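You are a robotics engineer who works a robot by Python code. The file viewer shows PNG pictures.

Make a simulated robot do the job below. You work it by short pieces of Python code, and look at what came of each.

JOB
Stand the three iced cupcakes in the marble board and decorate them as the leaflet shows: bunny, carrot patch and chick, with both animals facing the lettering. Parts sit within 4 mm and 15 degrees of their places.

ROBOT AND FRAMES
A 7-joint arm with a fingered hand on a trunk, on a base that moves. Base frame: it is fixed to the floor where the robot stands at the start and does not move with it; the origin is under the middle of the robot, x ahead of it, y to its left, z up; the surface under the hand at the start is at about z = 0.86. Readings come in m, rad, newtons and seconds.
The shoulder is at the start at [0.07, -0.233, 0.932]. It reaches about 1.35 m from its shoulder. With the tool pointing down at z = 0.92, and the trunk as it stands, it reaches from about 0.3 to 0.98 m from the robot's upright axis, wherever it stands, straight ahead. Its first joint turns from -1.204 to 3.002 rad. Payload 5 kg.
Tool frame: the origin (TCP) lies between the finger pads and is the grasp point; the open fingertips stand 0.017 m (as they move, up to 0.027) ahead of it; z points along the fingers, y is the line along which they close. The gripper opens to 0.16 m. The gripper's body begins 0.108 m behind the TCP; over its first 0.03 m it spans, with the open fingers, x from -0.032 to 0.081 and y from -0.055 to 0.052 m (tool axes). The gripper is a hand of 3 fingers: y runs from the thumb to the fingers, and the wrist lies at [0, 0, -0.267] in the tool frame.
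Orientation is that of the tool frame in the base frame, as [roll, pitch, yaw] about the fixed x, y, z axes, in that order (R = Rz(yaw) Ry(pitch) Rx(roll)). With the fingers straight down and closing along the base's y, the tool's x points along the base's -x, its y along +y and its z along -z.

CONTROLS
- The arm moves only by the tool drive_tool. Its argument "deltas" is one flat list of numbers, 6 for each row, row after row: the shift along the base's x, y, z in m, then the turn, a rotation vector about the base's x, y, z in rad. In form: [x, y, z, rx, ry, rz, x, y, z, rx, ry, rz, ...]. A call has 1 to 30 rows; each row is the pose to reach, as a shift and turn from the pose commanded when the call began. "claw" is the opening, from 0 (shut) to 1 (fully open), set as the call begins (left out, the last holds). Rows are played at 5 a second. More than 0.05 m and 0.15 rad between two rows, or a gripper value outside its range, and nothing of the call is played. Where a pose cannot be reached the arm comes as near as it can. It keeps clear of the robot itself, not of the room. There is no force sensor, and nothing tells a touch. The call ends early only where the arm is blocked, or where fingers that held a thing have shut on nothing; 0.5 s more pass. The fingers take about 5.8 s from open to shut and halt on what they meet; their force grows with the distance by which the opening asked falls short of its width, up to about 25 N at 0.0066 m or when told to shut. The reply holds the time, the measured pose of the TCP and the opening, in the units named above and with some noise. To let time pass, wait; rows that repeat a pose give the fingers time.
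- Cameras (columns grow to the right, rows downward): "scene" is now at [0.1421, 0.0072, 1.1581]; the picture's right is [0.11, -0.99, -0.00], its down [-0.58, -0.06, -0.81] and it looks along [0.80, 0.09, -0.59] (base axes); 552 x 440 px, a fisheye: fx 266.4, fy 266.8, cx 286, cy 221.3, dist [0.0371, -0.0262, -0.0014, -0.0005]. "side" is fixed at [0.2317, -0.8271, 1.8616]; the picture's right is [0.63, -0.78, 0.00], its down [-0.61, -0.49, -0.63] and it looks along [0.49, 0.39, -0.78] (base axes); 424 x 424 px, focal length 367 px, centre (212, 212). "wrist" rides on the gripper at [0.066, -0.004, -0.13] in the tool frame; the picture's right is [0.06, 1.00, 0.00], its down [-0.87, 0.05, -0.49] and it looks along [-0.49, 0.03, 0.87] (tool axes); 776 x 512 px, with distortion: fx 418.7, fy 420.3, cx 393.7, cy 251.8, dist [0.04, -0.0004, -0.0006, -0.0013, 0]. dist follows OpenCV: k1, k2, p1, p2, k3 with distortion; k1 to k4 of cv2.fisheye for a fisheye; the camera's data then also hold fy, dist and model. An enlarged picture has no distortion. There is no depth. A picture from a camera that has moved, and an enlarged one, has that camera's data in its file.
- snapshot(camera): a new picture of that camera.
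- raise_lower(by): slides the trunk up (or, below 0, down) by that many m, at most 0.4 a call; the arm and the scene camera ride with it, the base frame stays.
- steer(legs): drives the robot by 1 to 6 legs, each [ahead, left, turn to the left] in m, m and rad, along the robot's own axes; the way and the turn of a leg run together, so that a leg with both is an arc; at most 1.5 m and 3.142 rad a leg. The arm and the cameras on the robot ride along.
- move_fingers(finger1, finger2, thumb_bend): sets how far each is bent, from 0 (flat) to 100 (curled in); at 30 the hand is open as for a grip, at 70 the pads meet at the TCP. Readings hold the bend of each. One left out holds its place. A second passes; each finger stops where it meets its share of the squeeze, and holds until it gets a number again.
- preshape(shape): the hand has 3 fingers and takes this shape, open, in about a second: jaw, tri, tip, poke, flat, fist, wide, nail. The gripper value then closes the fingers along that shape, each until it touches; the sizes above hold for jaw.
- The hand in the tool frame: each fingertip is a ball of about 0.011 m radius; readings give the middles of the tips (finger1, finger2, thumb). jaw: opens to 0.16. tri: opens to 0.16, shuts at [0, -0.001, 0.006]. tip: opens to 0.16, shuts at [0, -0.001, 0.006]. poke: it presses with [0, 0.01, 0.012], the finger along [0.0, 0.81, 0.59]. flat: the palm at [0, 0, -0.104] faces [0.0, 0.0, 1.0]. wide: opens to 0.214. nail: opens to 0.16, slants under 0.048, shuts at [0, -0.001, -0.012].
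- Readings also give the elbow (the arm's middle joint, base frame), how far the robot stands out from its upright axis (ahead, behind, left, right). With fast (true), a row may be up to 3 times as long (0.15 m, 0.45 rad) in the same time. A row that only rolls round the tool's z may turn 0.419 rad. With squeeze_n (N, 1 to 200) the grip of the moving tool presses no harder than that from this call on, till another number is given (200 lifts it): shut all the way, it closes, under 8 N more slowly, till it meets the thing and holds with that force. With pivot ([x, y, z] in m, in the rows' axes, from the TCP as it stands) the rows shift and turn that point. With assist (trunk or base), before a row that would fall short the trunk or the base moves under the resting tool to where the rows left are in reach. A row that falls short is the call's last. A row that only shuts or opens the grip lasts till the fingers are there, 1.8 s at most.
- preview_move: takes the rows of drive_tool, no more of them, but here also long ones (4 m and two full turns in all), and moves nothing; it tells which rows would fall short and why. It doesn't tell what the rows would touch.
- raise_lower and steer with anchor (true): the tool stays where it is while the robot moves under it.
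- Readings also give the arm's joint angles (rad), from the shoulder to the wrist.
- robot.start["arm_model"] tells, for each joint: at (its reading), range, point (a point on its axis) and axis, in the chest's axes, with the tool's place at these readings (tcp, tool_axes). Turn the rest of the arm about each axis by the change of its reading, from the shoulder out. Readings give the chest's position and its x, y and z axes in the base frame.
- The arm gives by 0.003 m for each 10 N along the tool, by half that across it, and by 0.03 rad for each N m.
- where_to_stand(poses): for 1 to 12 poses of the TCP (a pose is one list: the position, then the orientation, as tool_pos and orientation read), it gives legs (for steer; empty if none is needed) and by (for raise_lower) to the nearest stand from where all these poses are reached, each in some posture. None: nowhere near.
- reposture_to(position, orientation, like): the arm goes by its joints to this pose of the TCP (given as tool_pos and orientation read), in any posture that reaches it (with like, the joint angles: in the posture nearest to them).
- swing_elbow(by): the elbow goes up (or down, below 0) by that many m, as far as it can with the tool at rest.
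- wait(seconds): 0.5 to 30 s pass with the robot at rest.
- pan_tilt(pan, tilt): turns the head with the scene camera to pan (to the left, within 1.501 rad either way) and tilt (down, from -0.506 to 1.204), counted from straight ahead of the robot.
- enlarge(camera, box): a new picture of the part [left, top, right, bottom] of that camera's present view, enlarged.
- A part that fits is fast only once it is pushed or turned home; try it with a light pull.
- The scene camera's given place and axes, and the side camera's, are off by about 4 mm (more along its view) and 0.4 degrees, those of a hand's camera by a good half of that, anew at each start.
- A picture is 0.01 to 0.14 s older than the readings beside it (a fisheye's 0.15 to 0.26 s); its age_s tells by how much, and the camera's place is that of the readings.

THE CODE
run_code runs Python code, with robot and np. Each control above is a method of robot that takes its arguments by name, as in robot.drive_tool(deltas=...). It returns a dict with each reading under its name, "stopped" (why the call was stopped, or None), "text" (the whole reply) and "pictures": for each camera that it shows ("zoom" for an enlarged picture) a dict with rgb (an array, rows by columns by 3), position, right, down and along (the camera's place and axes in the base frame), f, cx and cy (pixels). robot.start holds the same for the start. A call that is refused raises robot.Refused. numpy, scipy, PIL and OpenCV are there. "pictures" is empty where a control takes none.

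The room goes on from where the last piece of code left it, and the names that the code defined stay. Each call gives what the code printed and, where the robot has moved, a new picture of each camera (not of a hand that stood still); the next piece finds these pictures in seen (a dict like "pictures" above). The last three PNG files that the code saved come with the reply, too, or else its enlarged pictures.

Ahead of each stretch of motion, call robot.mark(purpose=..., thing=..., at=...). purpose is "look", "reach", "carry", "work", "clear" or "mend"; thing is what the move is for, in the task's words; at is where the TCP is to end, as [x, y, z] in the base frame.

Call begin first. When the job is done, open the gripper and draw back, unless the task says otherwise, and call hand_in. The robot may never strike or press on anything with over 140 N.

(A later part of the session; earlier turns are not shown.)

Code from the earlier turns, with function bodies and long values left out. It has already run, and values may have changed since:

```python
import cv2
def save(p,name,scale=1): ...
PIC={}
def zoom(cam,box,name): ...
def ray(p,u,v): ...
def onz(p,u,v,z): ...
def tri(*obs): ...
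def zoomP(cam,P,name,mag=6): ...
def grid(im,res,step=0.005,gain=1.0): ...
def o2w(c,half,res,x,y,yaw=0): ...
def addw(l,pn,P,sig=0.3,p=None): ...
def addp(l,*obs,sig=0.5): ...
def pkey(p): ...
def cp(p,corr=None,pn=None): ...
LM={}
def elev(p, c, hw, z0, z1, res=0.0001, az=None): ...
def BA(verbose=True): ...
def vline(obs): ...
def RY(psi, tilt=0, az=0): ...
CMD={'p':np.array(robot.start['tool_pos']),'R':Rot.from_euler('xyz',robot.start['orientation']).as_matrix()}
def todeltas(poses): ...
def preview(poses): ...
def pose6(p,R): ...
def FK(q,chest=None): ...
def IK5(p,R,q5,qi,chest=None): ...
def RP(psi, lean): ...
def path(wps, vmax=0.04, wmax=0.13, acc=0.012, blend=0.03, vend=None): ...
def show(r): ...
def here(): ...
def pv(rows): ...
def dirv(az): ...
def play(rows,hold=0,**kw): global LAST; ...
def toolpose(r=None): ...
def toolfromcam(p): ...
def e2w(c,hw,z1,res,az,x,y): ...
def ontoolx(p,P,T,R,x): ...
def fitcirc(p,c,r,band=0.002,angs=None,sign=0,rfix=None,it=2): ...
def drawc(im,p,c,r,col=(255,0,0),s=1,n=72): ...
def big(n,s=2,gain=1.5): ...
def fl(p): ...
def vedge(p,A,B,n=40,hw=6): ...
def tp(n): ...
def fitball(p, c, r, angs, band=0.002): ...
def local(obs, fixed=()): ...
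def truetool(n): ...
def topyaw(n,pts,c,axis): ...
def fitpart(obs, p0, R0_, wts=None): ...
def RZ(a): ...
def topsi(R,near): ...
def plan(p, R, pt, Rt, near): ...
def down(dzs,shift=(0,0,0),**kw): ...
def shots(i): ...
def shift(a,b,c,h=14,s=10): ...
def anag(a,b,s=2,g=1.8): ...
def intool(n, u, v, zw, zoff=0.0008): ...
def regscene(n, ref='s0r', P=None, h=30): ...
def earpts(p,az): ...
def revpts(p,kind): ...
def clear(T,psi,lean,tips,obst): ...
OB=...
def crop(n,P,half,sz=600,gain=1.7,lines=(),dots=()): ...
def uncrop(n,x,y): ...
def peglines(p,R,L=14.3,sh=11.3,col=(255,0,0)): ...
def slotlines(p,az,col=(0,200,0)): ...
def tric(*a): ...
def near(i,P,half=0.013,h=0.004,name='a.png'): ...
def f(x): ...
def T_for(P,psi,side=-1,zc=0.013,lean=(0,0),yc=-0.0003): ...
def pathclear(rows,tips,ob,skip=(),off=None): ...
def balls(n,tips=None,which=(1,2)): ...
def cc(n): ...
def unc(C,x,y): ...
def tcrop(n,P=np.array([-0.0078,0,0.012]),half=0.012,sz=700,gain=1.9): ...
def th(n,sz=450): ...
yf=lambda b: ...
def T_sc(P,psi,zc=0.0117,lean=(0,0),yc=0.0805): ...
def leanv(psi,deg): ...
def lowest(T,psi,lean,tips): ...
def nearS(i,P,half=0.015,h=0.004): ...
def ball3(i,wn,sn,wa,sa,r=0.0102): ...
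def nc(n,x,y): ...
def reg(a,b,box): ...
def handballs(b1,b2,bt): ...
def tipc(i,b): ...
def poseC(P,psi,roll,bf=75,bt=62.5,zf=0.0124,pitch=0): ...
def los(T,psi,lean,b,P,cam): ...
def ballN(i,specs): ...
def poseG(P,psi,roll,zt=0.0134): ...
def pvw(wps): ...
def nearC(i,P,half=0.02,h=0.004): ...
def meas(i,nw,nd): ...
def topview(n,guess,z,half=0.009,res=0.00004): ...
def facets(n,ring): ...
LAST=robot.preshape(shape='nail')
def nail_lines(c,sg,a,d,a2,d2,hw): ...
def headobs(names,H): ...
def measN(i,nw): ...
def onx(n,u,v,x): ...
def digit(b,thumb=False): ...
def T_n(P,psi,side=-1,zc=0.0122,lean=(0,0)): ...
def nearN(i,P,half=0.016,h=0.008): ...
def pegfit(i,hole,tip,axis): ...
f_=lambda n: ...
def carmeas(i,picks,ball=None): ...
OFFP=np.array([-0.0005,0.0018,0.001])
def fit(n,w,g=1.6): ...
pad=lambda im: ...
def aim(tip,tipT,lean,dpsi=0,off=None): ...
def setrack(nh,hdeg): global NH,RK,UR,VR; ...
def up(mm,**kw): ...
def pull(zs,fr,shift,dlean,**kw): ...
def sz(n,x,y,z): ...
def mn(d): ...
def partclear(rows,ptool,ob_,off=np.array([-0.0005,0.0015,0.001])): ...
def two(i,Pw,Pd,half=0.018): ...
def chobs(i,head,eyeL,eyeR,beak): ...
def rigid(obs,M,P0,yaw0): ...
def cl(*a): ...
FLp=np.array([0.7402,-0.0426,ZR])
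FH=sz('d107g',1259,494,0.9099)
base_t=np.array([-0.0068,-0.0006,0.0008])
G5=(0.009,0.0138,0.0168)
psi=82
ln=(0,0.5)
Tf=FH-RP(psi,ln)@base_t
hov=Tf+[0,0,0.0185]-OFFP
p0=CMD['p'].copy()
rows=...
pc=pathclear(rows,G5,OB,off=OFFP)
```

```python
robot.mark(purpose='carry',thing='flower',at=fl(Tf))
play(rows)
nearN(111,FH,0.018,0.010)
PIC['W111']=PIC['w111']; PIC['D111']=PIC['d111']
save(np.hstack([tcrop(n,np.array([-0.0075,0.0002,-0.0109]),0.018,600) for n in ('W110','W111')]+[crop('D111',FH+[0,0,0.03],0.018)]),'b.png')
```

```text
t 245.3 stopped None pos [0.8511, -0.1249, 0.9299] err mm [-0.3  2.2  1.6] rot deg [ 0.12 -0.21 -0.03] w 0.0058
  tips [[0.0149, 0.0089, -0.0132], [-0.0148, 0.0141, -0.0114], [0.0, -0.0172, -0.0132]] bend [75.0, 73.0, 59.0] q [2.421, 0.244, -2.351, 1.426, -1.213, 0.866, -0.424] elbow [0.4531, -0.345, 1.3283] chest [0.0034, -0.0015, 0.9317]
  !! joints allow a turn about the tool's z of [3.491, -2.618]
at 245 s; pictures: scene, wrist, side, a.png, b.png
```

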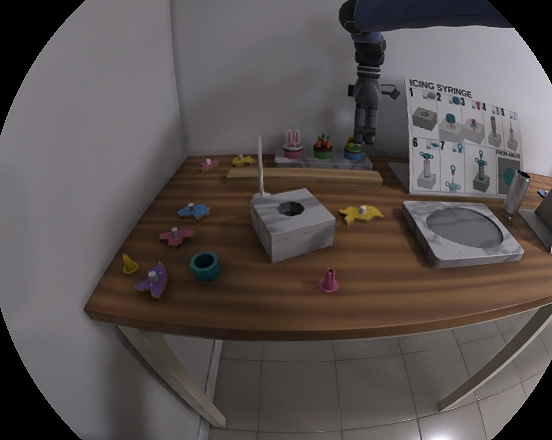

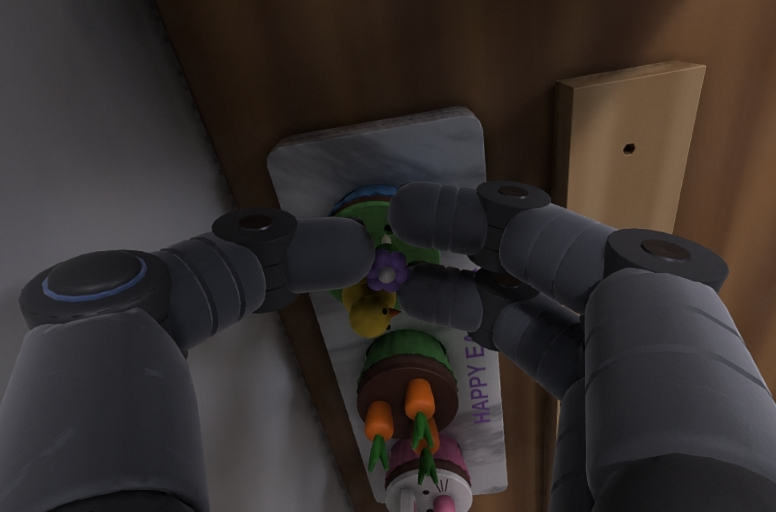

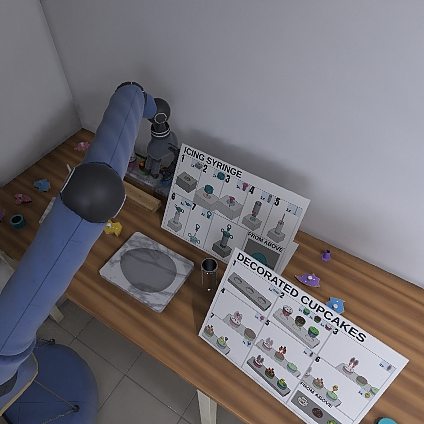

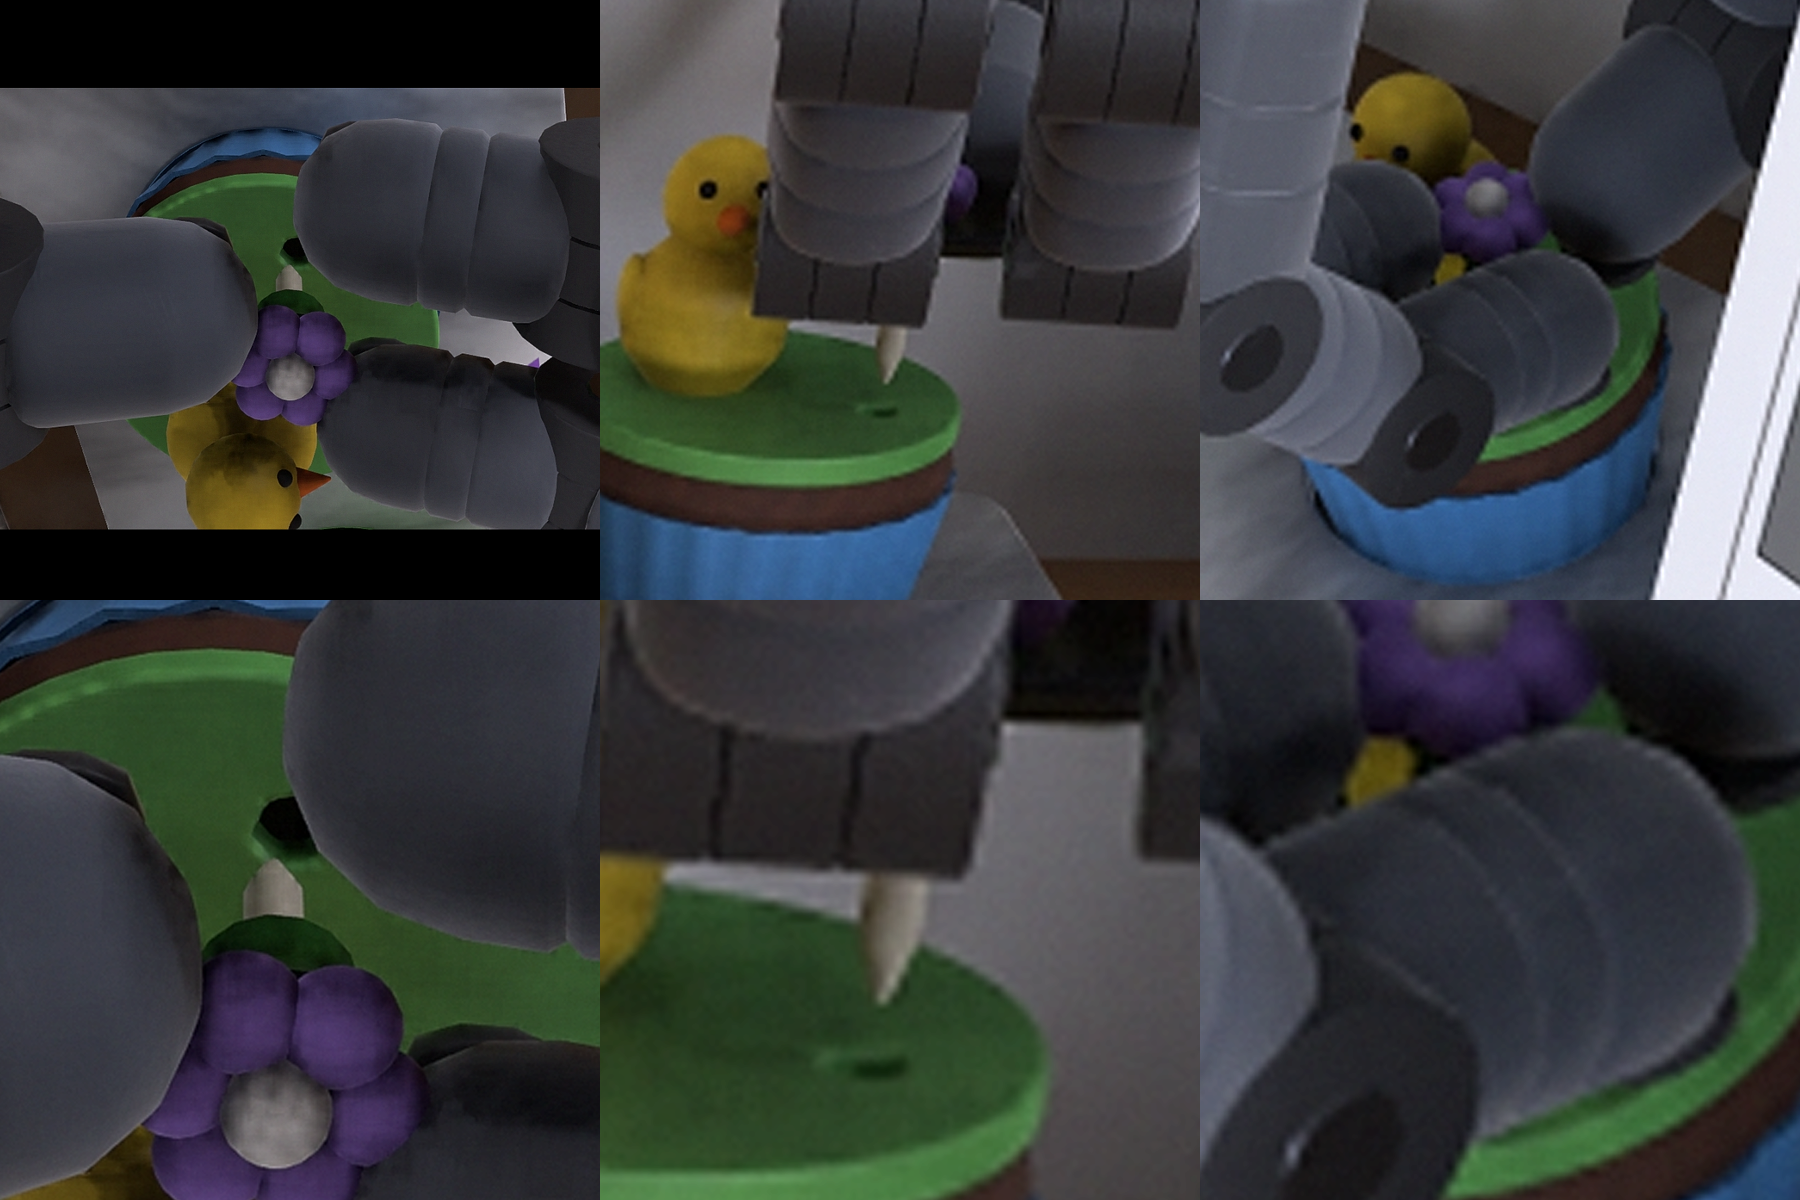

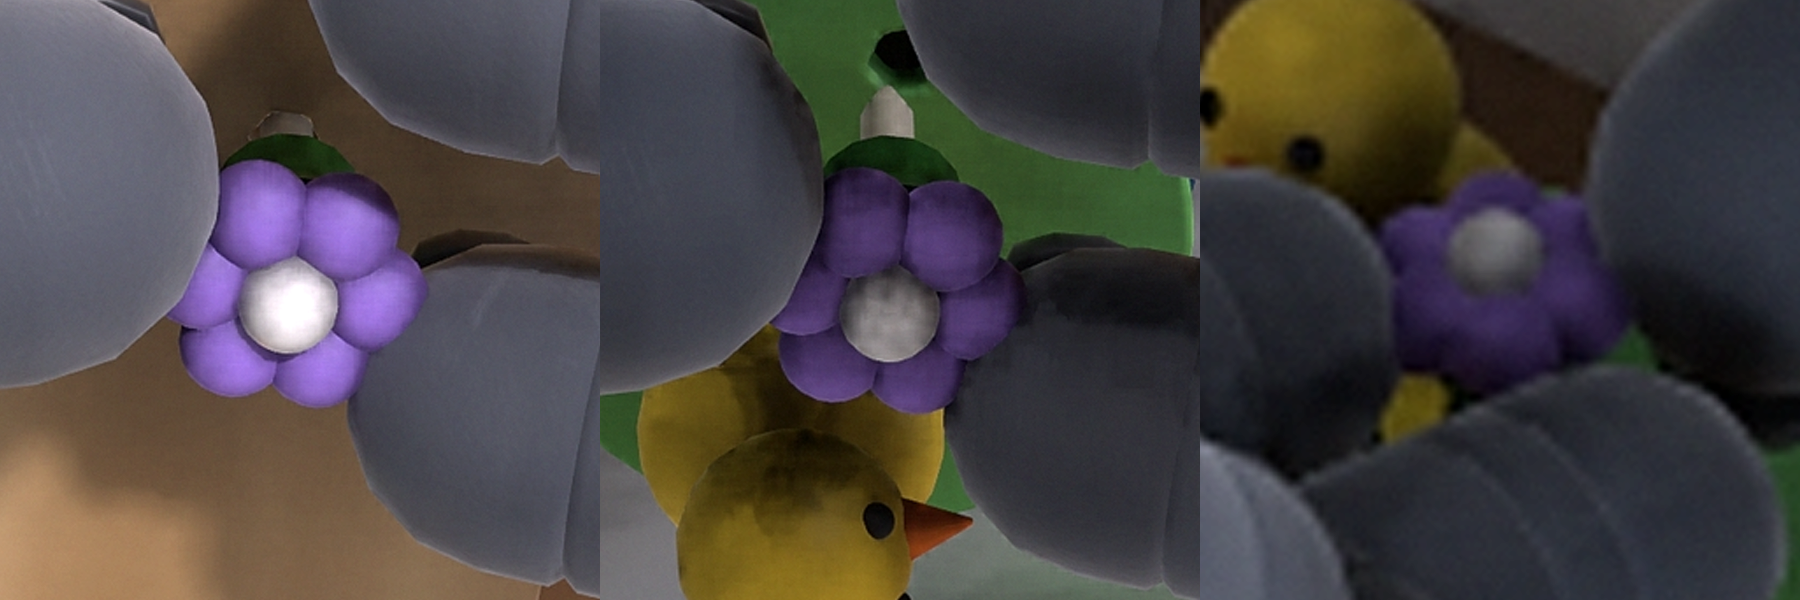

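```python
LM['FH']=FH
obs=[('FH',)+uncrop('w111',289,827),('FH',)+uncrop('s111',872,1065),('tip',)+uncrop('w111',275,862),('tip',)+uncrop('s111',884,1002),('c',)+uncrop('w111',275,1113),('c',)+uncrop('D111',1495,251),('eye',)+uncrop('W111',878,520),('eye',)+uncrop('D111',1305,155)]
X=local(obs,fixed=('FH',)); ax=X['c']-X['tip']; lean=np.degrees(np.arctan(ax[:2]/ax[2]))
T_,R_=truetool('w111'); off=T_-CMD['p']; tip_t=R_.T@(X['tip']-T_)
print('tip-hole',np.round((X['tip']-FH)*1e3,2),'len',np.linalg.norm(ax),'lean',lean,'off',off,'tip in tool',tip_t,'centre',R_.T@(X['c']-T_),'eye',X['eye'])
Ns=[]
for c_,(a,b) in {'w':((275,862),(275,1113)),'s':((884,1002),(897,880))}.items():
    n=c_+'111'; m=np.cross(ray(cp(n),*uncrop(n,*a)[1:])[1],ray(cp(n),*uncrop(n,*b)[1:])[1]); Ns.append(m/np.linalg.norm(m))
Ns=np.array(Ns); print('lean by lines',np.degrees(np.linalg.solve(Ns[:,:2],-Ns[:,2])))
```

```text
res mm [0.06 0.28 0.07 0.3  0.02 0.09 0.01 0.06]
tip-hole [0.82 0.3  3.92] len 0.02987137958387813 lean [-1.0498 -0.491 ] off [0.     0.0023 0.0011] tip in tool [-0.0068 -0.0009  0.0155] centre [-0.0062 -0.0005 -0.0143] eye [ 0.8551 -0.0998  0.9385]
lean by lines [-0.7204  3.5685]
at 245 s; pictures: none, as the robot has not moved
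```

```python
tg=aim(X['tip'],FH+[0,0.0003,0.001],(-0.4,0.5),0,off); print(tg)
play(path([tg],vmax=0.01,acc=0.003))
nearN(112,FH,0.012,0.004)
```

```text
(array([ 0.8506, -0.1273,  0.9253]), np.float64(82.00174532526438), array([0.4, 0. ]))
t 245.9 stopped None pos [0.8485, -0.127, 0.9264] err mm [-2.1  0.3  1.1] rot deg [ 0.16 -0.1  -0.09] w 0.0058
  tips [[0.0149, 0.0089, -0.0132], [-0.0148, 0.0141, -0.0114], [0.0, -0.0172, -0.0132]] bend [75.0, 73.0, 59.0] q [2.416, 0.25, -2.349, 1.428, -1.213, 0.871, -0.424] elbow [0.4532, -0.347, 1.3261] chest [0.0035, -0.0015, 0.9317]
  !! joints allow a turn about the tool's z of [3.491, -2.618]
at 246 s; pictures: scene, wrist, side, a.png
```

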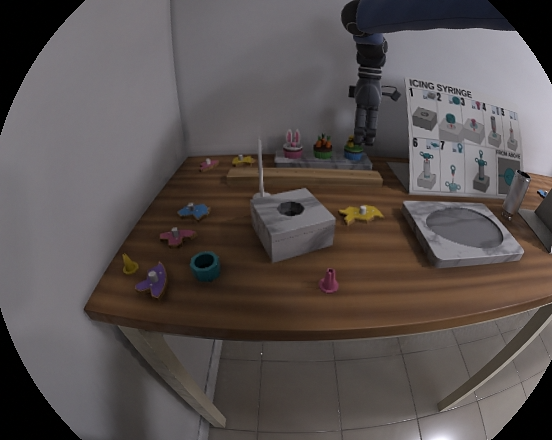

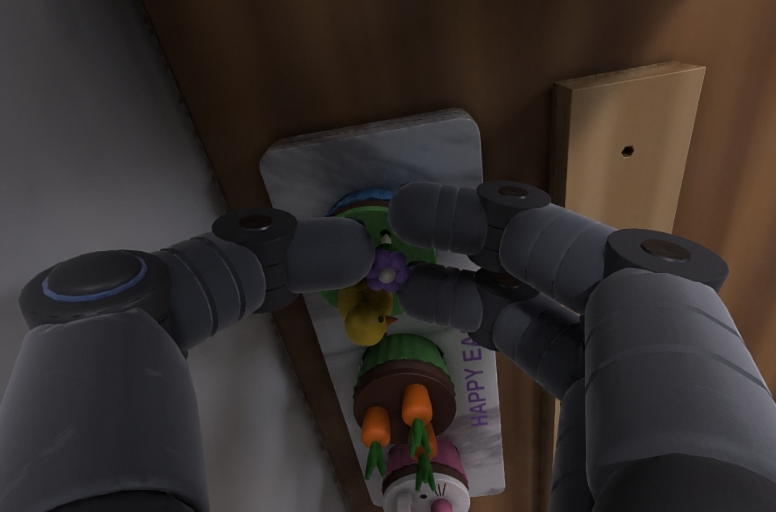

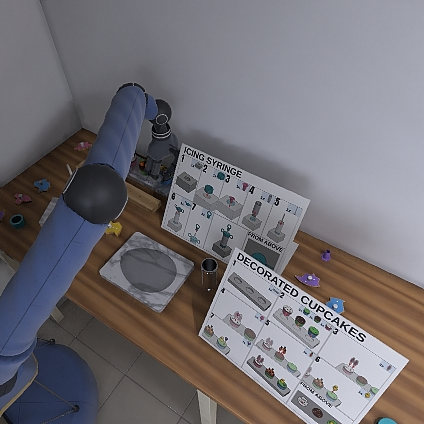

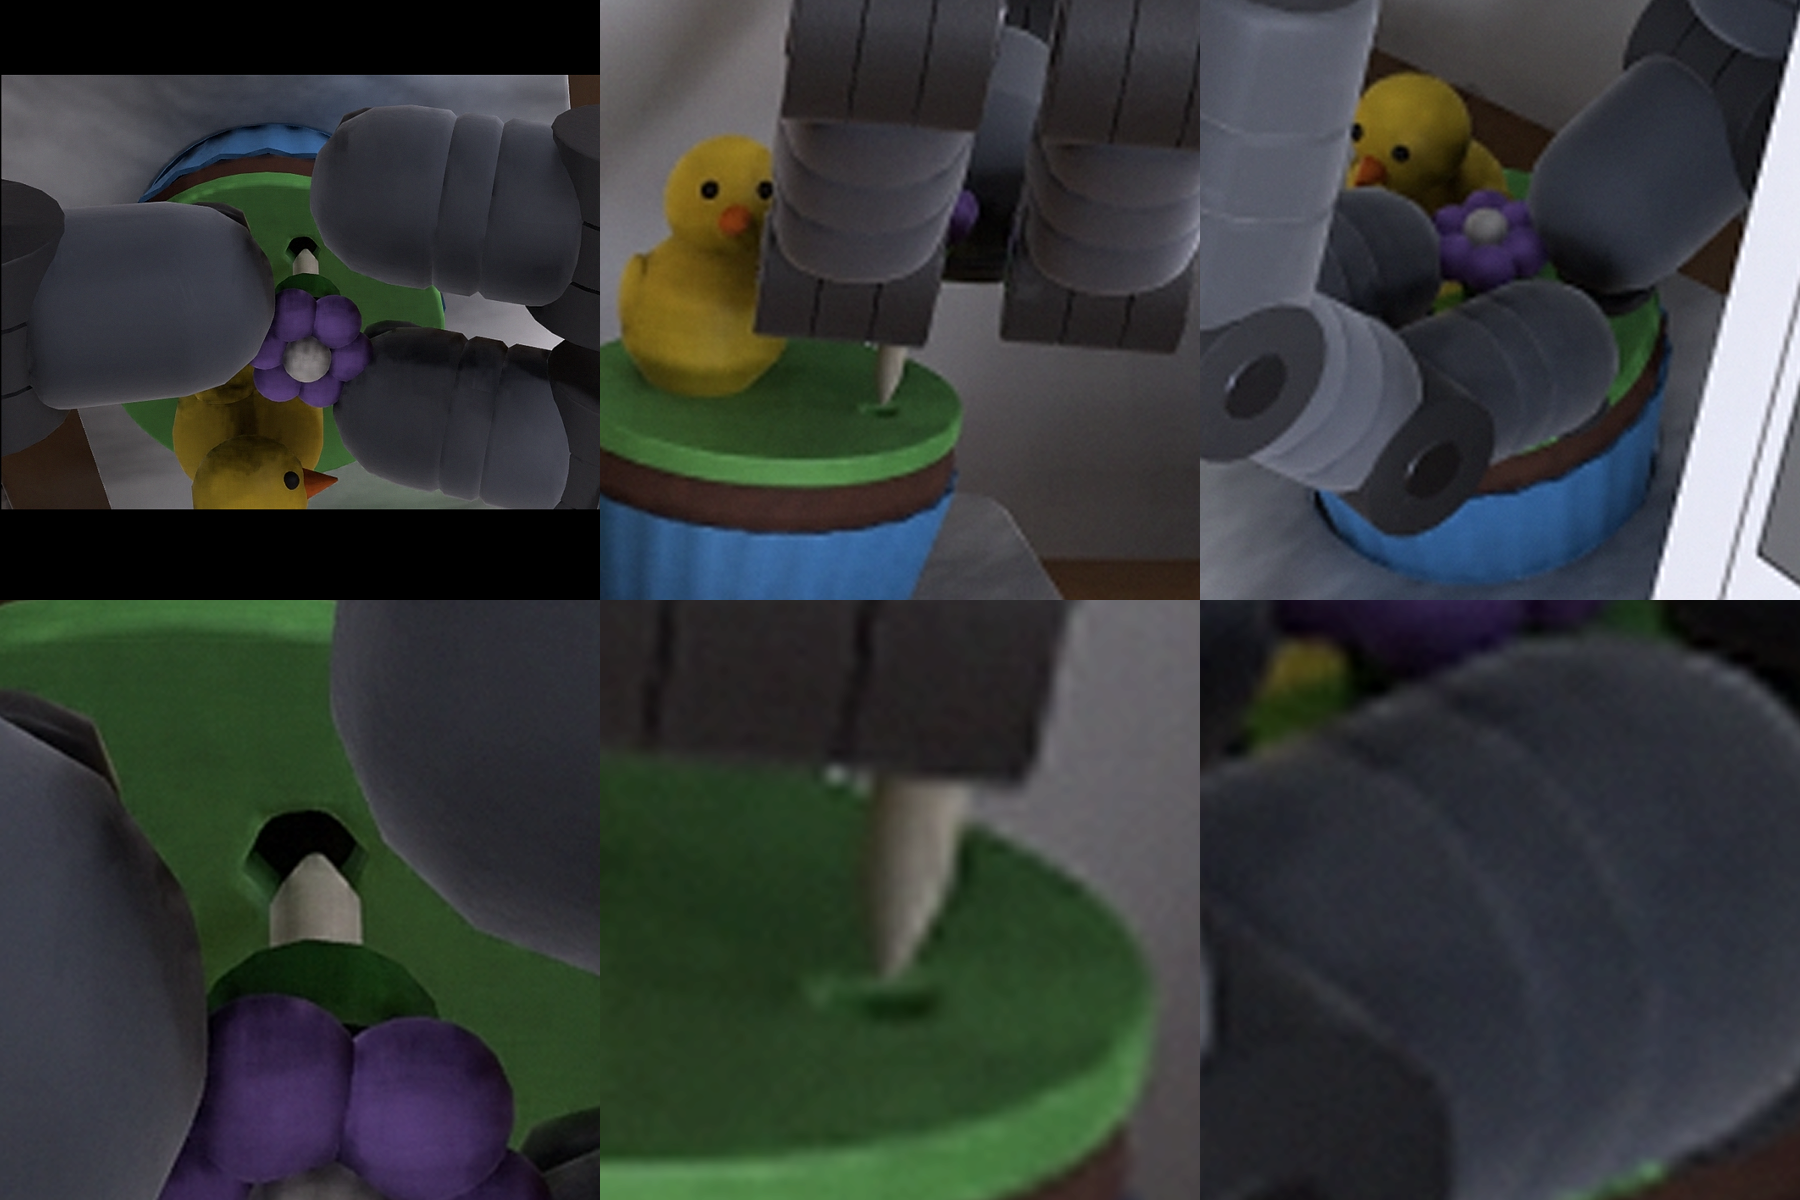

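```python
down((2,5,8.5,11.7,14,15.3),shift=(0.0004,0.0003,0))
nearN(113,FH,0.02,0.012)
```

```text
t 247.4 stopped None pos [0.8508, -0.1251, 0.9111] err mm [-0.2  1.9  1.1] rot deg [-0.02 -0.13 -0.15] w 0.0052
  tips [[0.0149, 0.0089, -0.0132], [-0.0143, 0.0127, -0.0106], [-0.0005, -0.0173, -0.0125]] bend [75.0, 73.0, 59.0] q [2.398, 0.258, -2.34, 1.44, -1.203, 0.846, -0.407] elbow [0.4611, -0.3521, 1.3189] chest [0.0035, -0.0015, 0.9318]
  !! joints allow a turn about the tool's z of [3.491, -2.618]
at 247 s; pictures: scene, wrist, side, a.png
```

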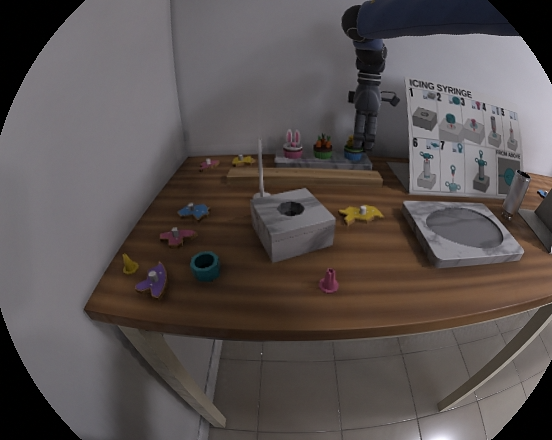

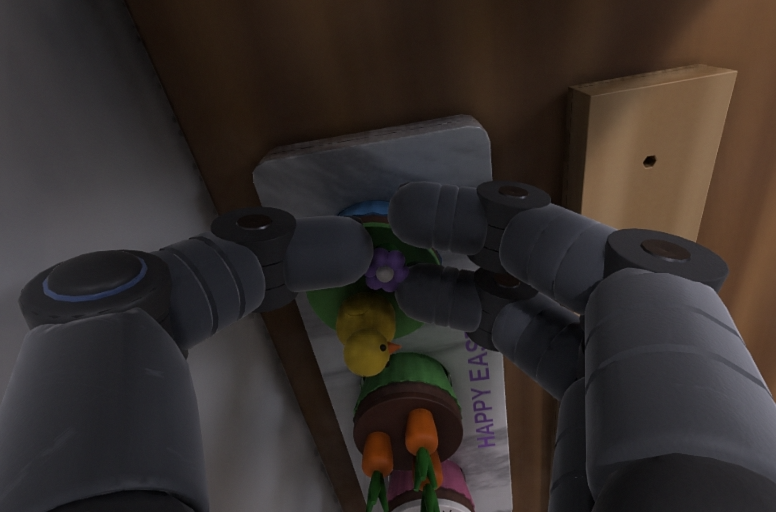

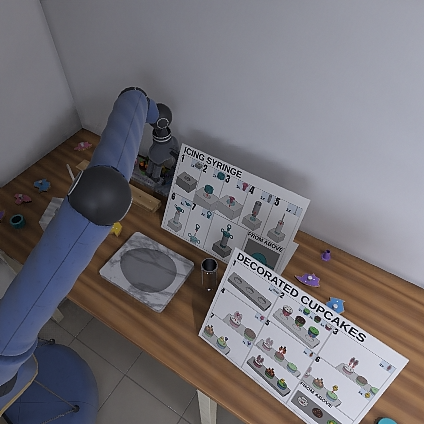

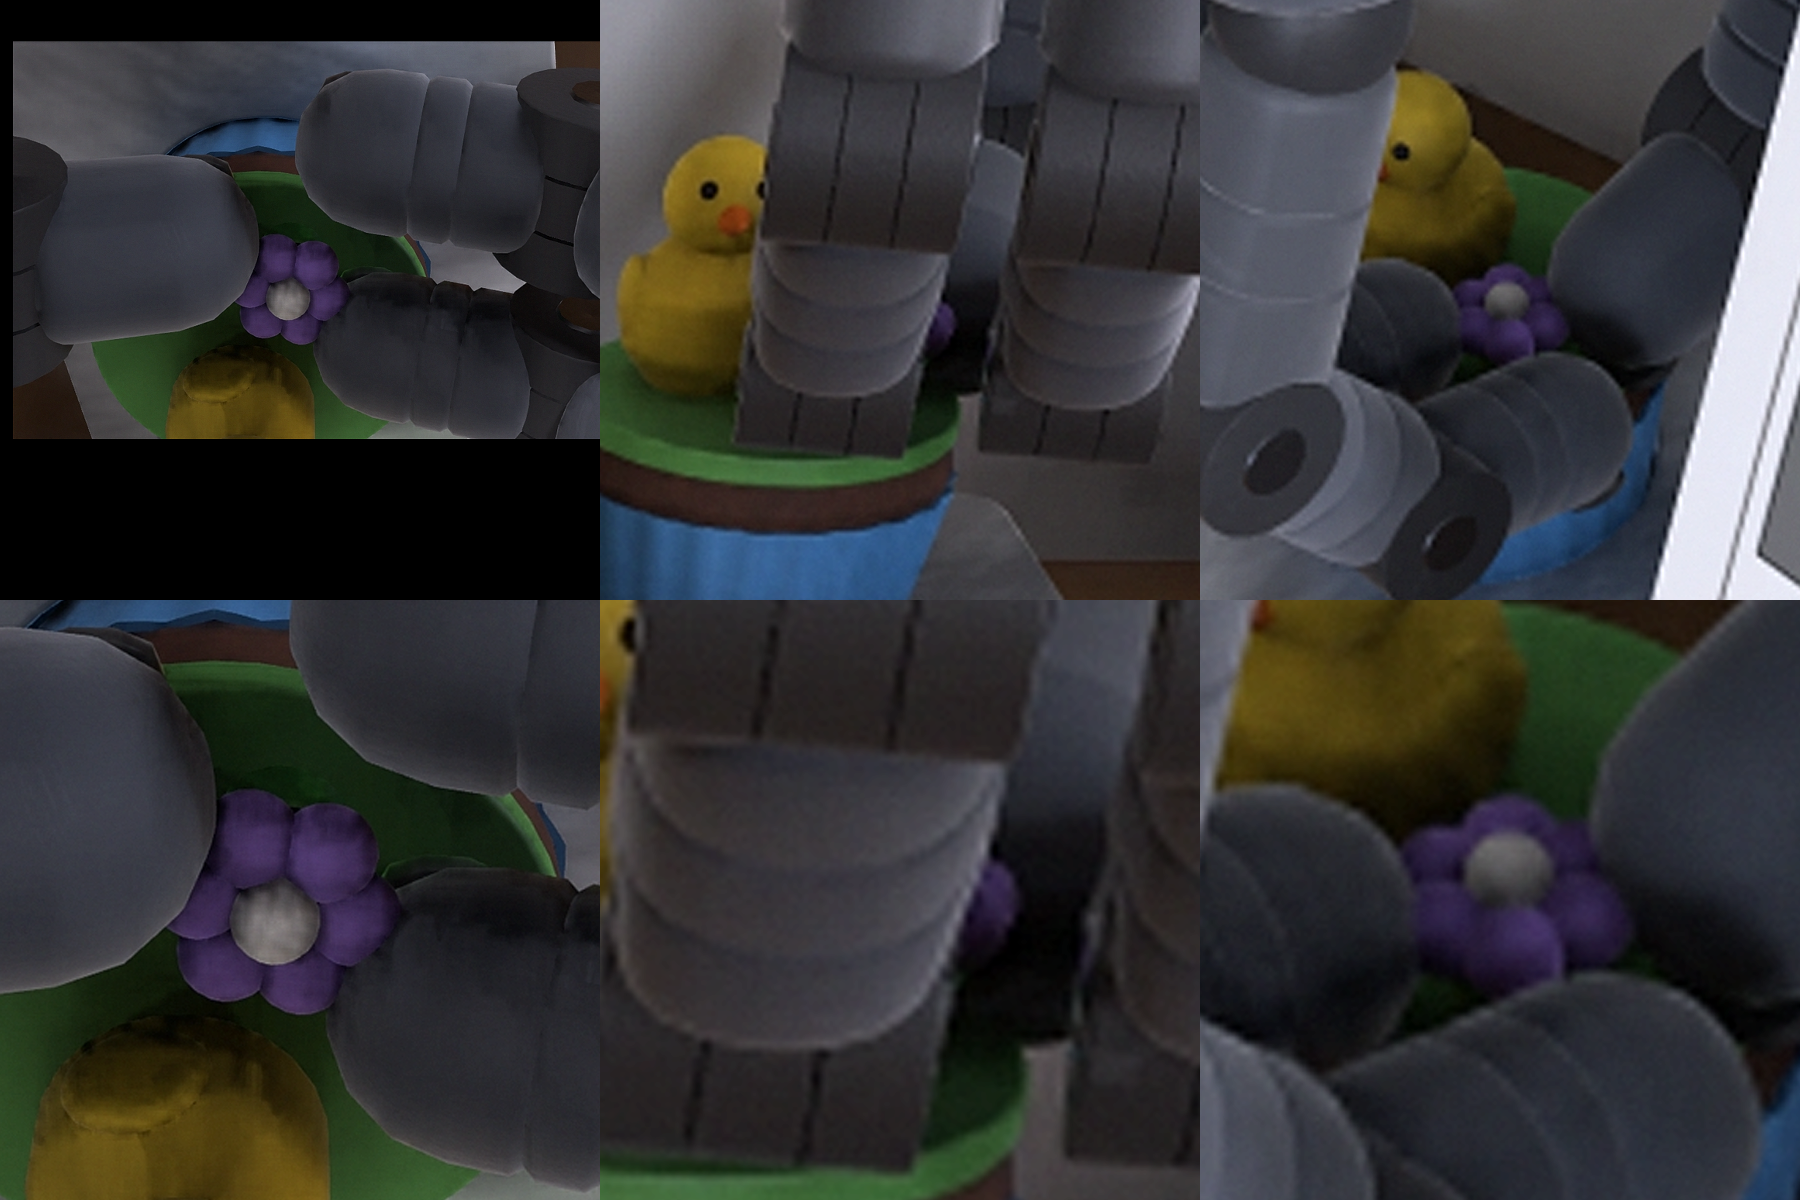

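```python
X=local([('c',)+uncrop('w113',275,920),('c',)+uncrop('d113',1508,870)]); print('centre-hole',np.round((X['c']-FH)*1e3,2),'(14.2 when seated)')
p0=CMD['p'].copy(); OF2=(0.0225,0.0225,0.024); p1=p0+[-0.075,0.012,0.058]
rows=path([(p0+[0,-0.001,0.028],83,(0,5)),(p0+[-0.028,-0.003,0.042],85,(0,10)),(p1,86,(0,7))],vmax=0.022,wmax=0.10,acc=0.004,blend=(0.008,0.015))
pc=pathclear(rows,OF2,dict(OB,flowerC=revpts(FH,'flower')),off=OFFP); print(pc); ok=pv(rows)
if ok and X['c'][2]-FH[2]<0.016 and min(v[0] for k,v in pc.items() if k not in('green','leaflet'))>3.5:
    robot.mark(purpose='clear',thing='flower',at=fl(p1))
    down((0,),claw=0.145)
```

```text
res mm [0. 0.]
centre-hole [ 1.74  0.77 12.97] (14.2 when seated)
{'wall': (13.1, 'thPIP', 0), 'leaflet': (-2.7, 'cam', 0), 'green': (0.6, 'f2nail', 0), 'chickC': (11.0, 'f2distal', 2), 'sheet': (11.6, 'cam', 3), 'flowerC': (4.2, 'thdistal', 0)}
11 rows: every row is in reach
t 248.9 stopped None pos [0.8507, -0.1251, 0.9108] err mm [-0.3  1.9  0.8] rot deg [ 0.06  0.03 -0.09] w 0.025
  tips [[0.0155, 0.022, -0.0115], [-0.0151, 0.021, -0.0119], [0.0003, -0.0249, -0.0143]] bend [70.0, 70.0, 54.0] q [2.398, 0.26, -2.34, 1.44, -1.203, 0.846, -0.407] elbow [0.462, -0.3519, 1.3193] chest [0.0035, -0.0015, 0.9317]
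  !! joints allow a turn about the tool's z of [3.491, -2.618]
at 249 s; pictures: scene, wrist, side
```

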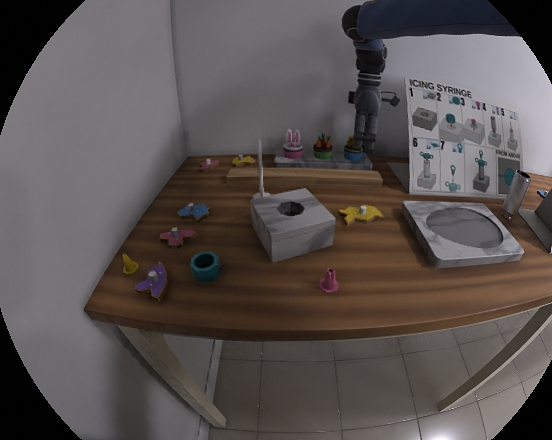

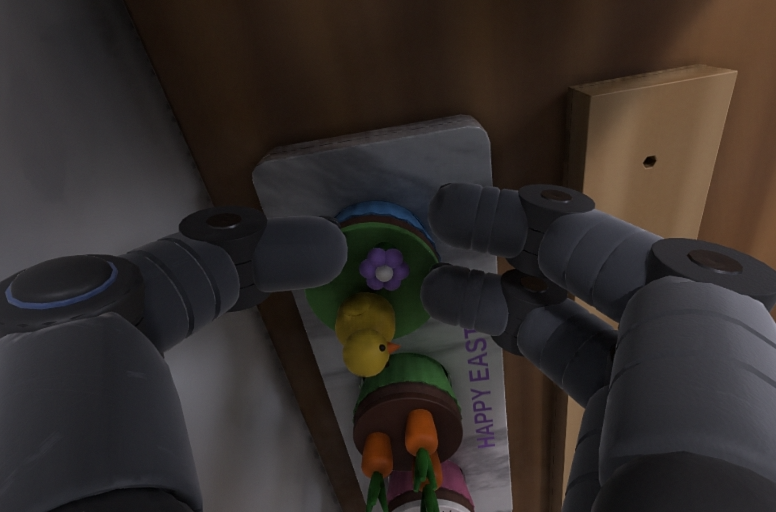

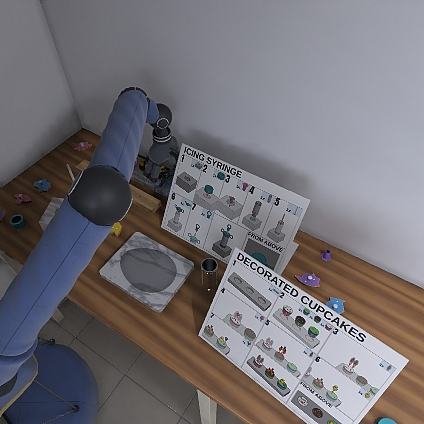

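```python
play(rows)
pk=np.array([0.72,0.02,1.06])
rows2=path([(pk,86,(0,0))],vmax=0.022,acc=0.005)
print(pathclear(rows2,(0.06,0.06,0.06),OB,off=OFFP))
if LAST['stopped'] is None and pv(rows2):
    robot.mark(purpose='clear',thing='decorated cupcakes',at=fl(pk))
    play(rows2,claw=1)
```

```text
t 251.5 stopped None pos [0.775, -0.1128, 0.9695] err mm [-1.   2.2  1.5] rot deg [0.11 0.05 0.  ] w 0.0243
  tips [[0.0155, 0.022, -0.0115], [-0.0151, 0.021, -0.0119], [0.0003, -0.0241, -0.0128]] bend [70.0, 70.0, 55.0] q [2.539, 0.211, -2.339, 1.567, -1.286, 0.883, -0.443] elbow [0.4042, -0.3237, 1.3744] chest [0.003, -0.0012, 0.9313]
  !! joints allow a turn about the tool's z of [3.491, -2.618]
{}
12 rows: every row is in reach
t 254.3 stopped None pos [0.7189, 0.0218, 1.0621] err mm [-1.1  1.8  2.1] rot deg [ 0.05 -0.04 -0.02] w 0.1589
  tips [[0.0156, 0.0912, 0.0067], [-0.0148, 0.0892, 0.0067], [-0.0003, -0.0917, 0.0051]] bend [30.0, 30.0, 30.0] q [2.63, 0.122, -2.218, 1.51, -1.239, 1.065, -0.293] elbow [0.3661, -0.2713, 1.4117] chest [0.0036, -0.0014, 0.9323]
  !! joints allow a turn about the tool's z of [3.316, -2.967]
at 254 s; pictures: scene, wrist, side
```

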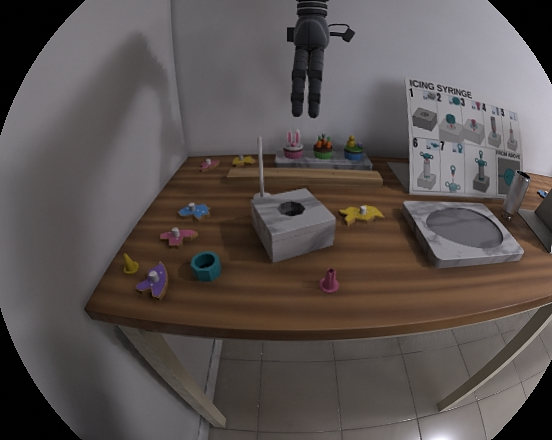

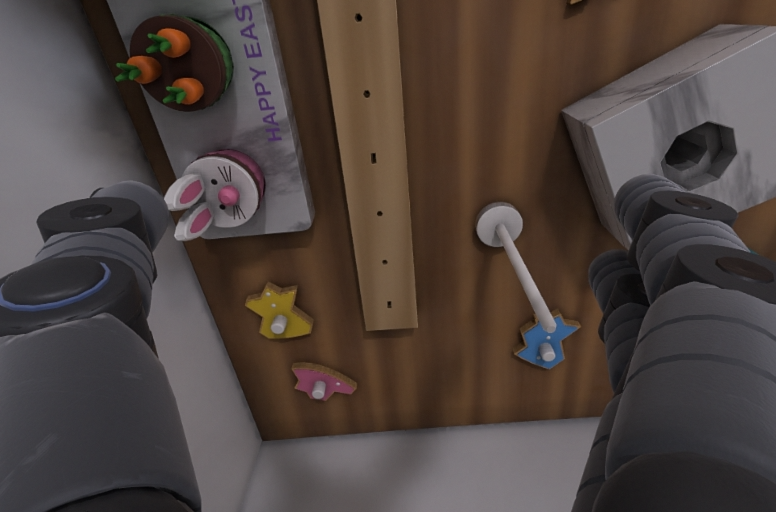

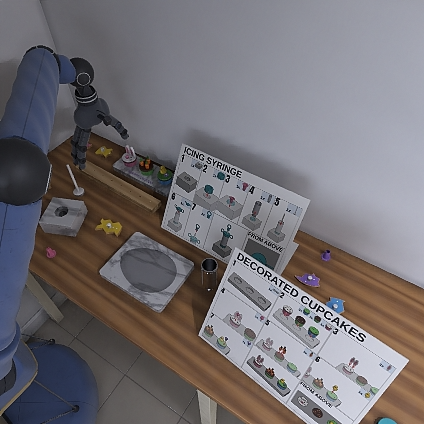

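```python
print({k:np.round(v,4) for k,v in LM.items() if k.startswith(('hole','corner','b'))})
ims=[];ims2=[]
def ring(C,r,col): 
    a=np.linspace(0,2*np.pi,49); P=C+r*np.c_[np.cos(a),np.sin(a),0*a]; return [(P[i],P[i+1],col) for i in range(0,48,2)]
for k in 'LMR':
    H=np.r_[LM['hole'+k][:2],0.910]
    zoomP('scene',H+[0,0,0.008],'sF'+k,12); zoomP('side',H+[0,0,0.008],'dF'+k,12)
    ims.append(crop('sF'+k,H+[0,0,0.008],0.05,620,gain=2.0)); ims2.append(crop('dF'+k,H+[0,0,0.008],0.05,620,gain=2.0,lines=ring(H,0.0265,(255,255,0))))
save(np.vstack([np.hstack(ims),np.hstack(ims2)]),'a.png')
s0=robot.start['pictures']['side']['rgb']; s1=robot.snapshot(camera='side')['pictures']['side']['rgb']
df=np.clip(np.abs(cv2.GaussianBlur(s0,(3,3),0).astype(int)-cv2.GaussianBlur(s1,(3,3),0))*3,0,255).astype(np.uint8)
save(np.hstack([s0,s1,df]),'b.png',1.5)
zoom('side',[195,240,410,424],'leafF'); save(PIC['leafF'],'c.png',2.5)
```

```text
{'brown0h1': array([0.6995, 0.3245, 0.898 ]), 'brown0h2': array([0.6899, 0.3013, 0.898 ]), 'brown0h3': array([0.6747, 0.3213, 0.898 ]), 'bun0eye1': array([ 0.4915, -0.0981,  0.8981]), 'bun0eye2': array([ 0.4733, -0.1034,  0.898 ]), 'bun0nose': array([ 0.4796, -0.0917,  0.898 ]), 'holeL': array([0.8435, 0.0664, 0.8796]), 'holeM': array([ 0.8512, -0.0182,  0.8796]), 'holeR': array([ 0.8592, -0.1026,  0.8796]), 'bunH1': array([0.8408, 0.0766, 0.9374]), 'bunH2': array([0.8423, 0.0578, 0.9374]), 'brB': array([ 0.8664, -0.0167,  0.9099]), 'brL': array([ 0.8436, -0.0062,  0.9099]), 'brR': array([ 0.8458, -0.0312,  0.9099]), 'brnH1': array([ 0.8665, -0.0182,  0.9335]), 'brnH2': array([ 0.8462, -0.0327,  0.9336]), 'bunE1': array([0.8429, 0.0759, 0.9103]), 'bunE2': array([0.8444, 0.057 , 0.9102]), 'bunN': array([0.8341, 0.0656, 0.9099]), 'bunSL': array([0.8543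, 0.0779, 0.91  ]), 'bunSR': array([0.8557, 0.0569, 0.91  ]), 'bunSLe': array([0.8539, 0.0823, 0.91  ])}
at 254 s; pictures: a.png, b.png, c.png
```

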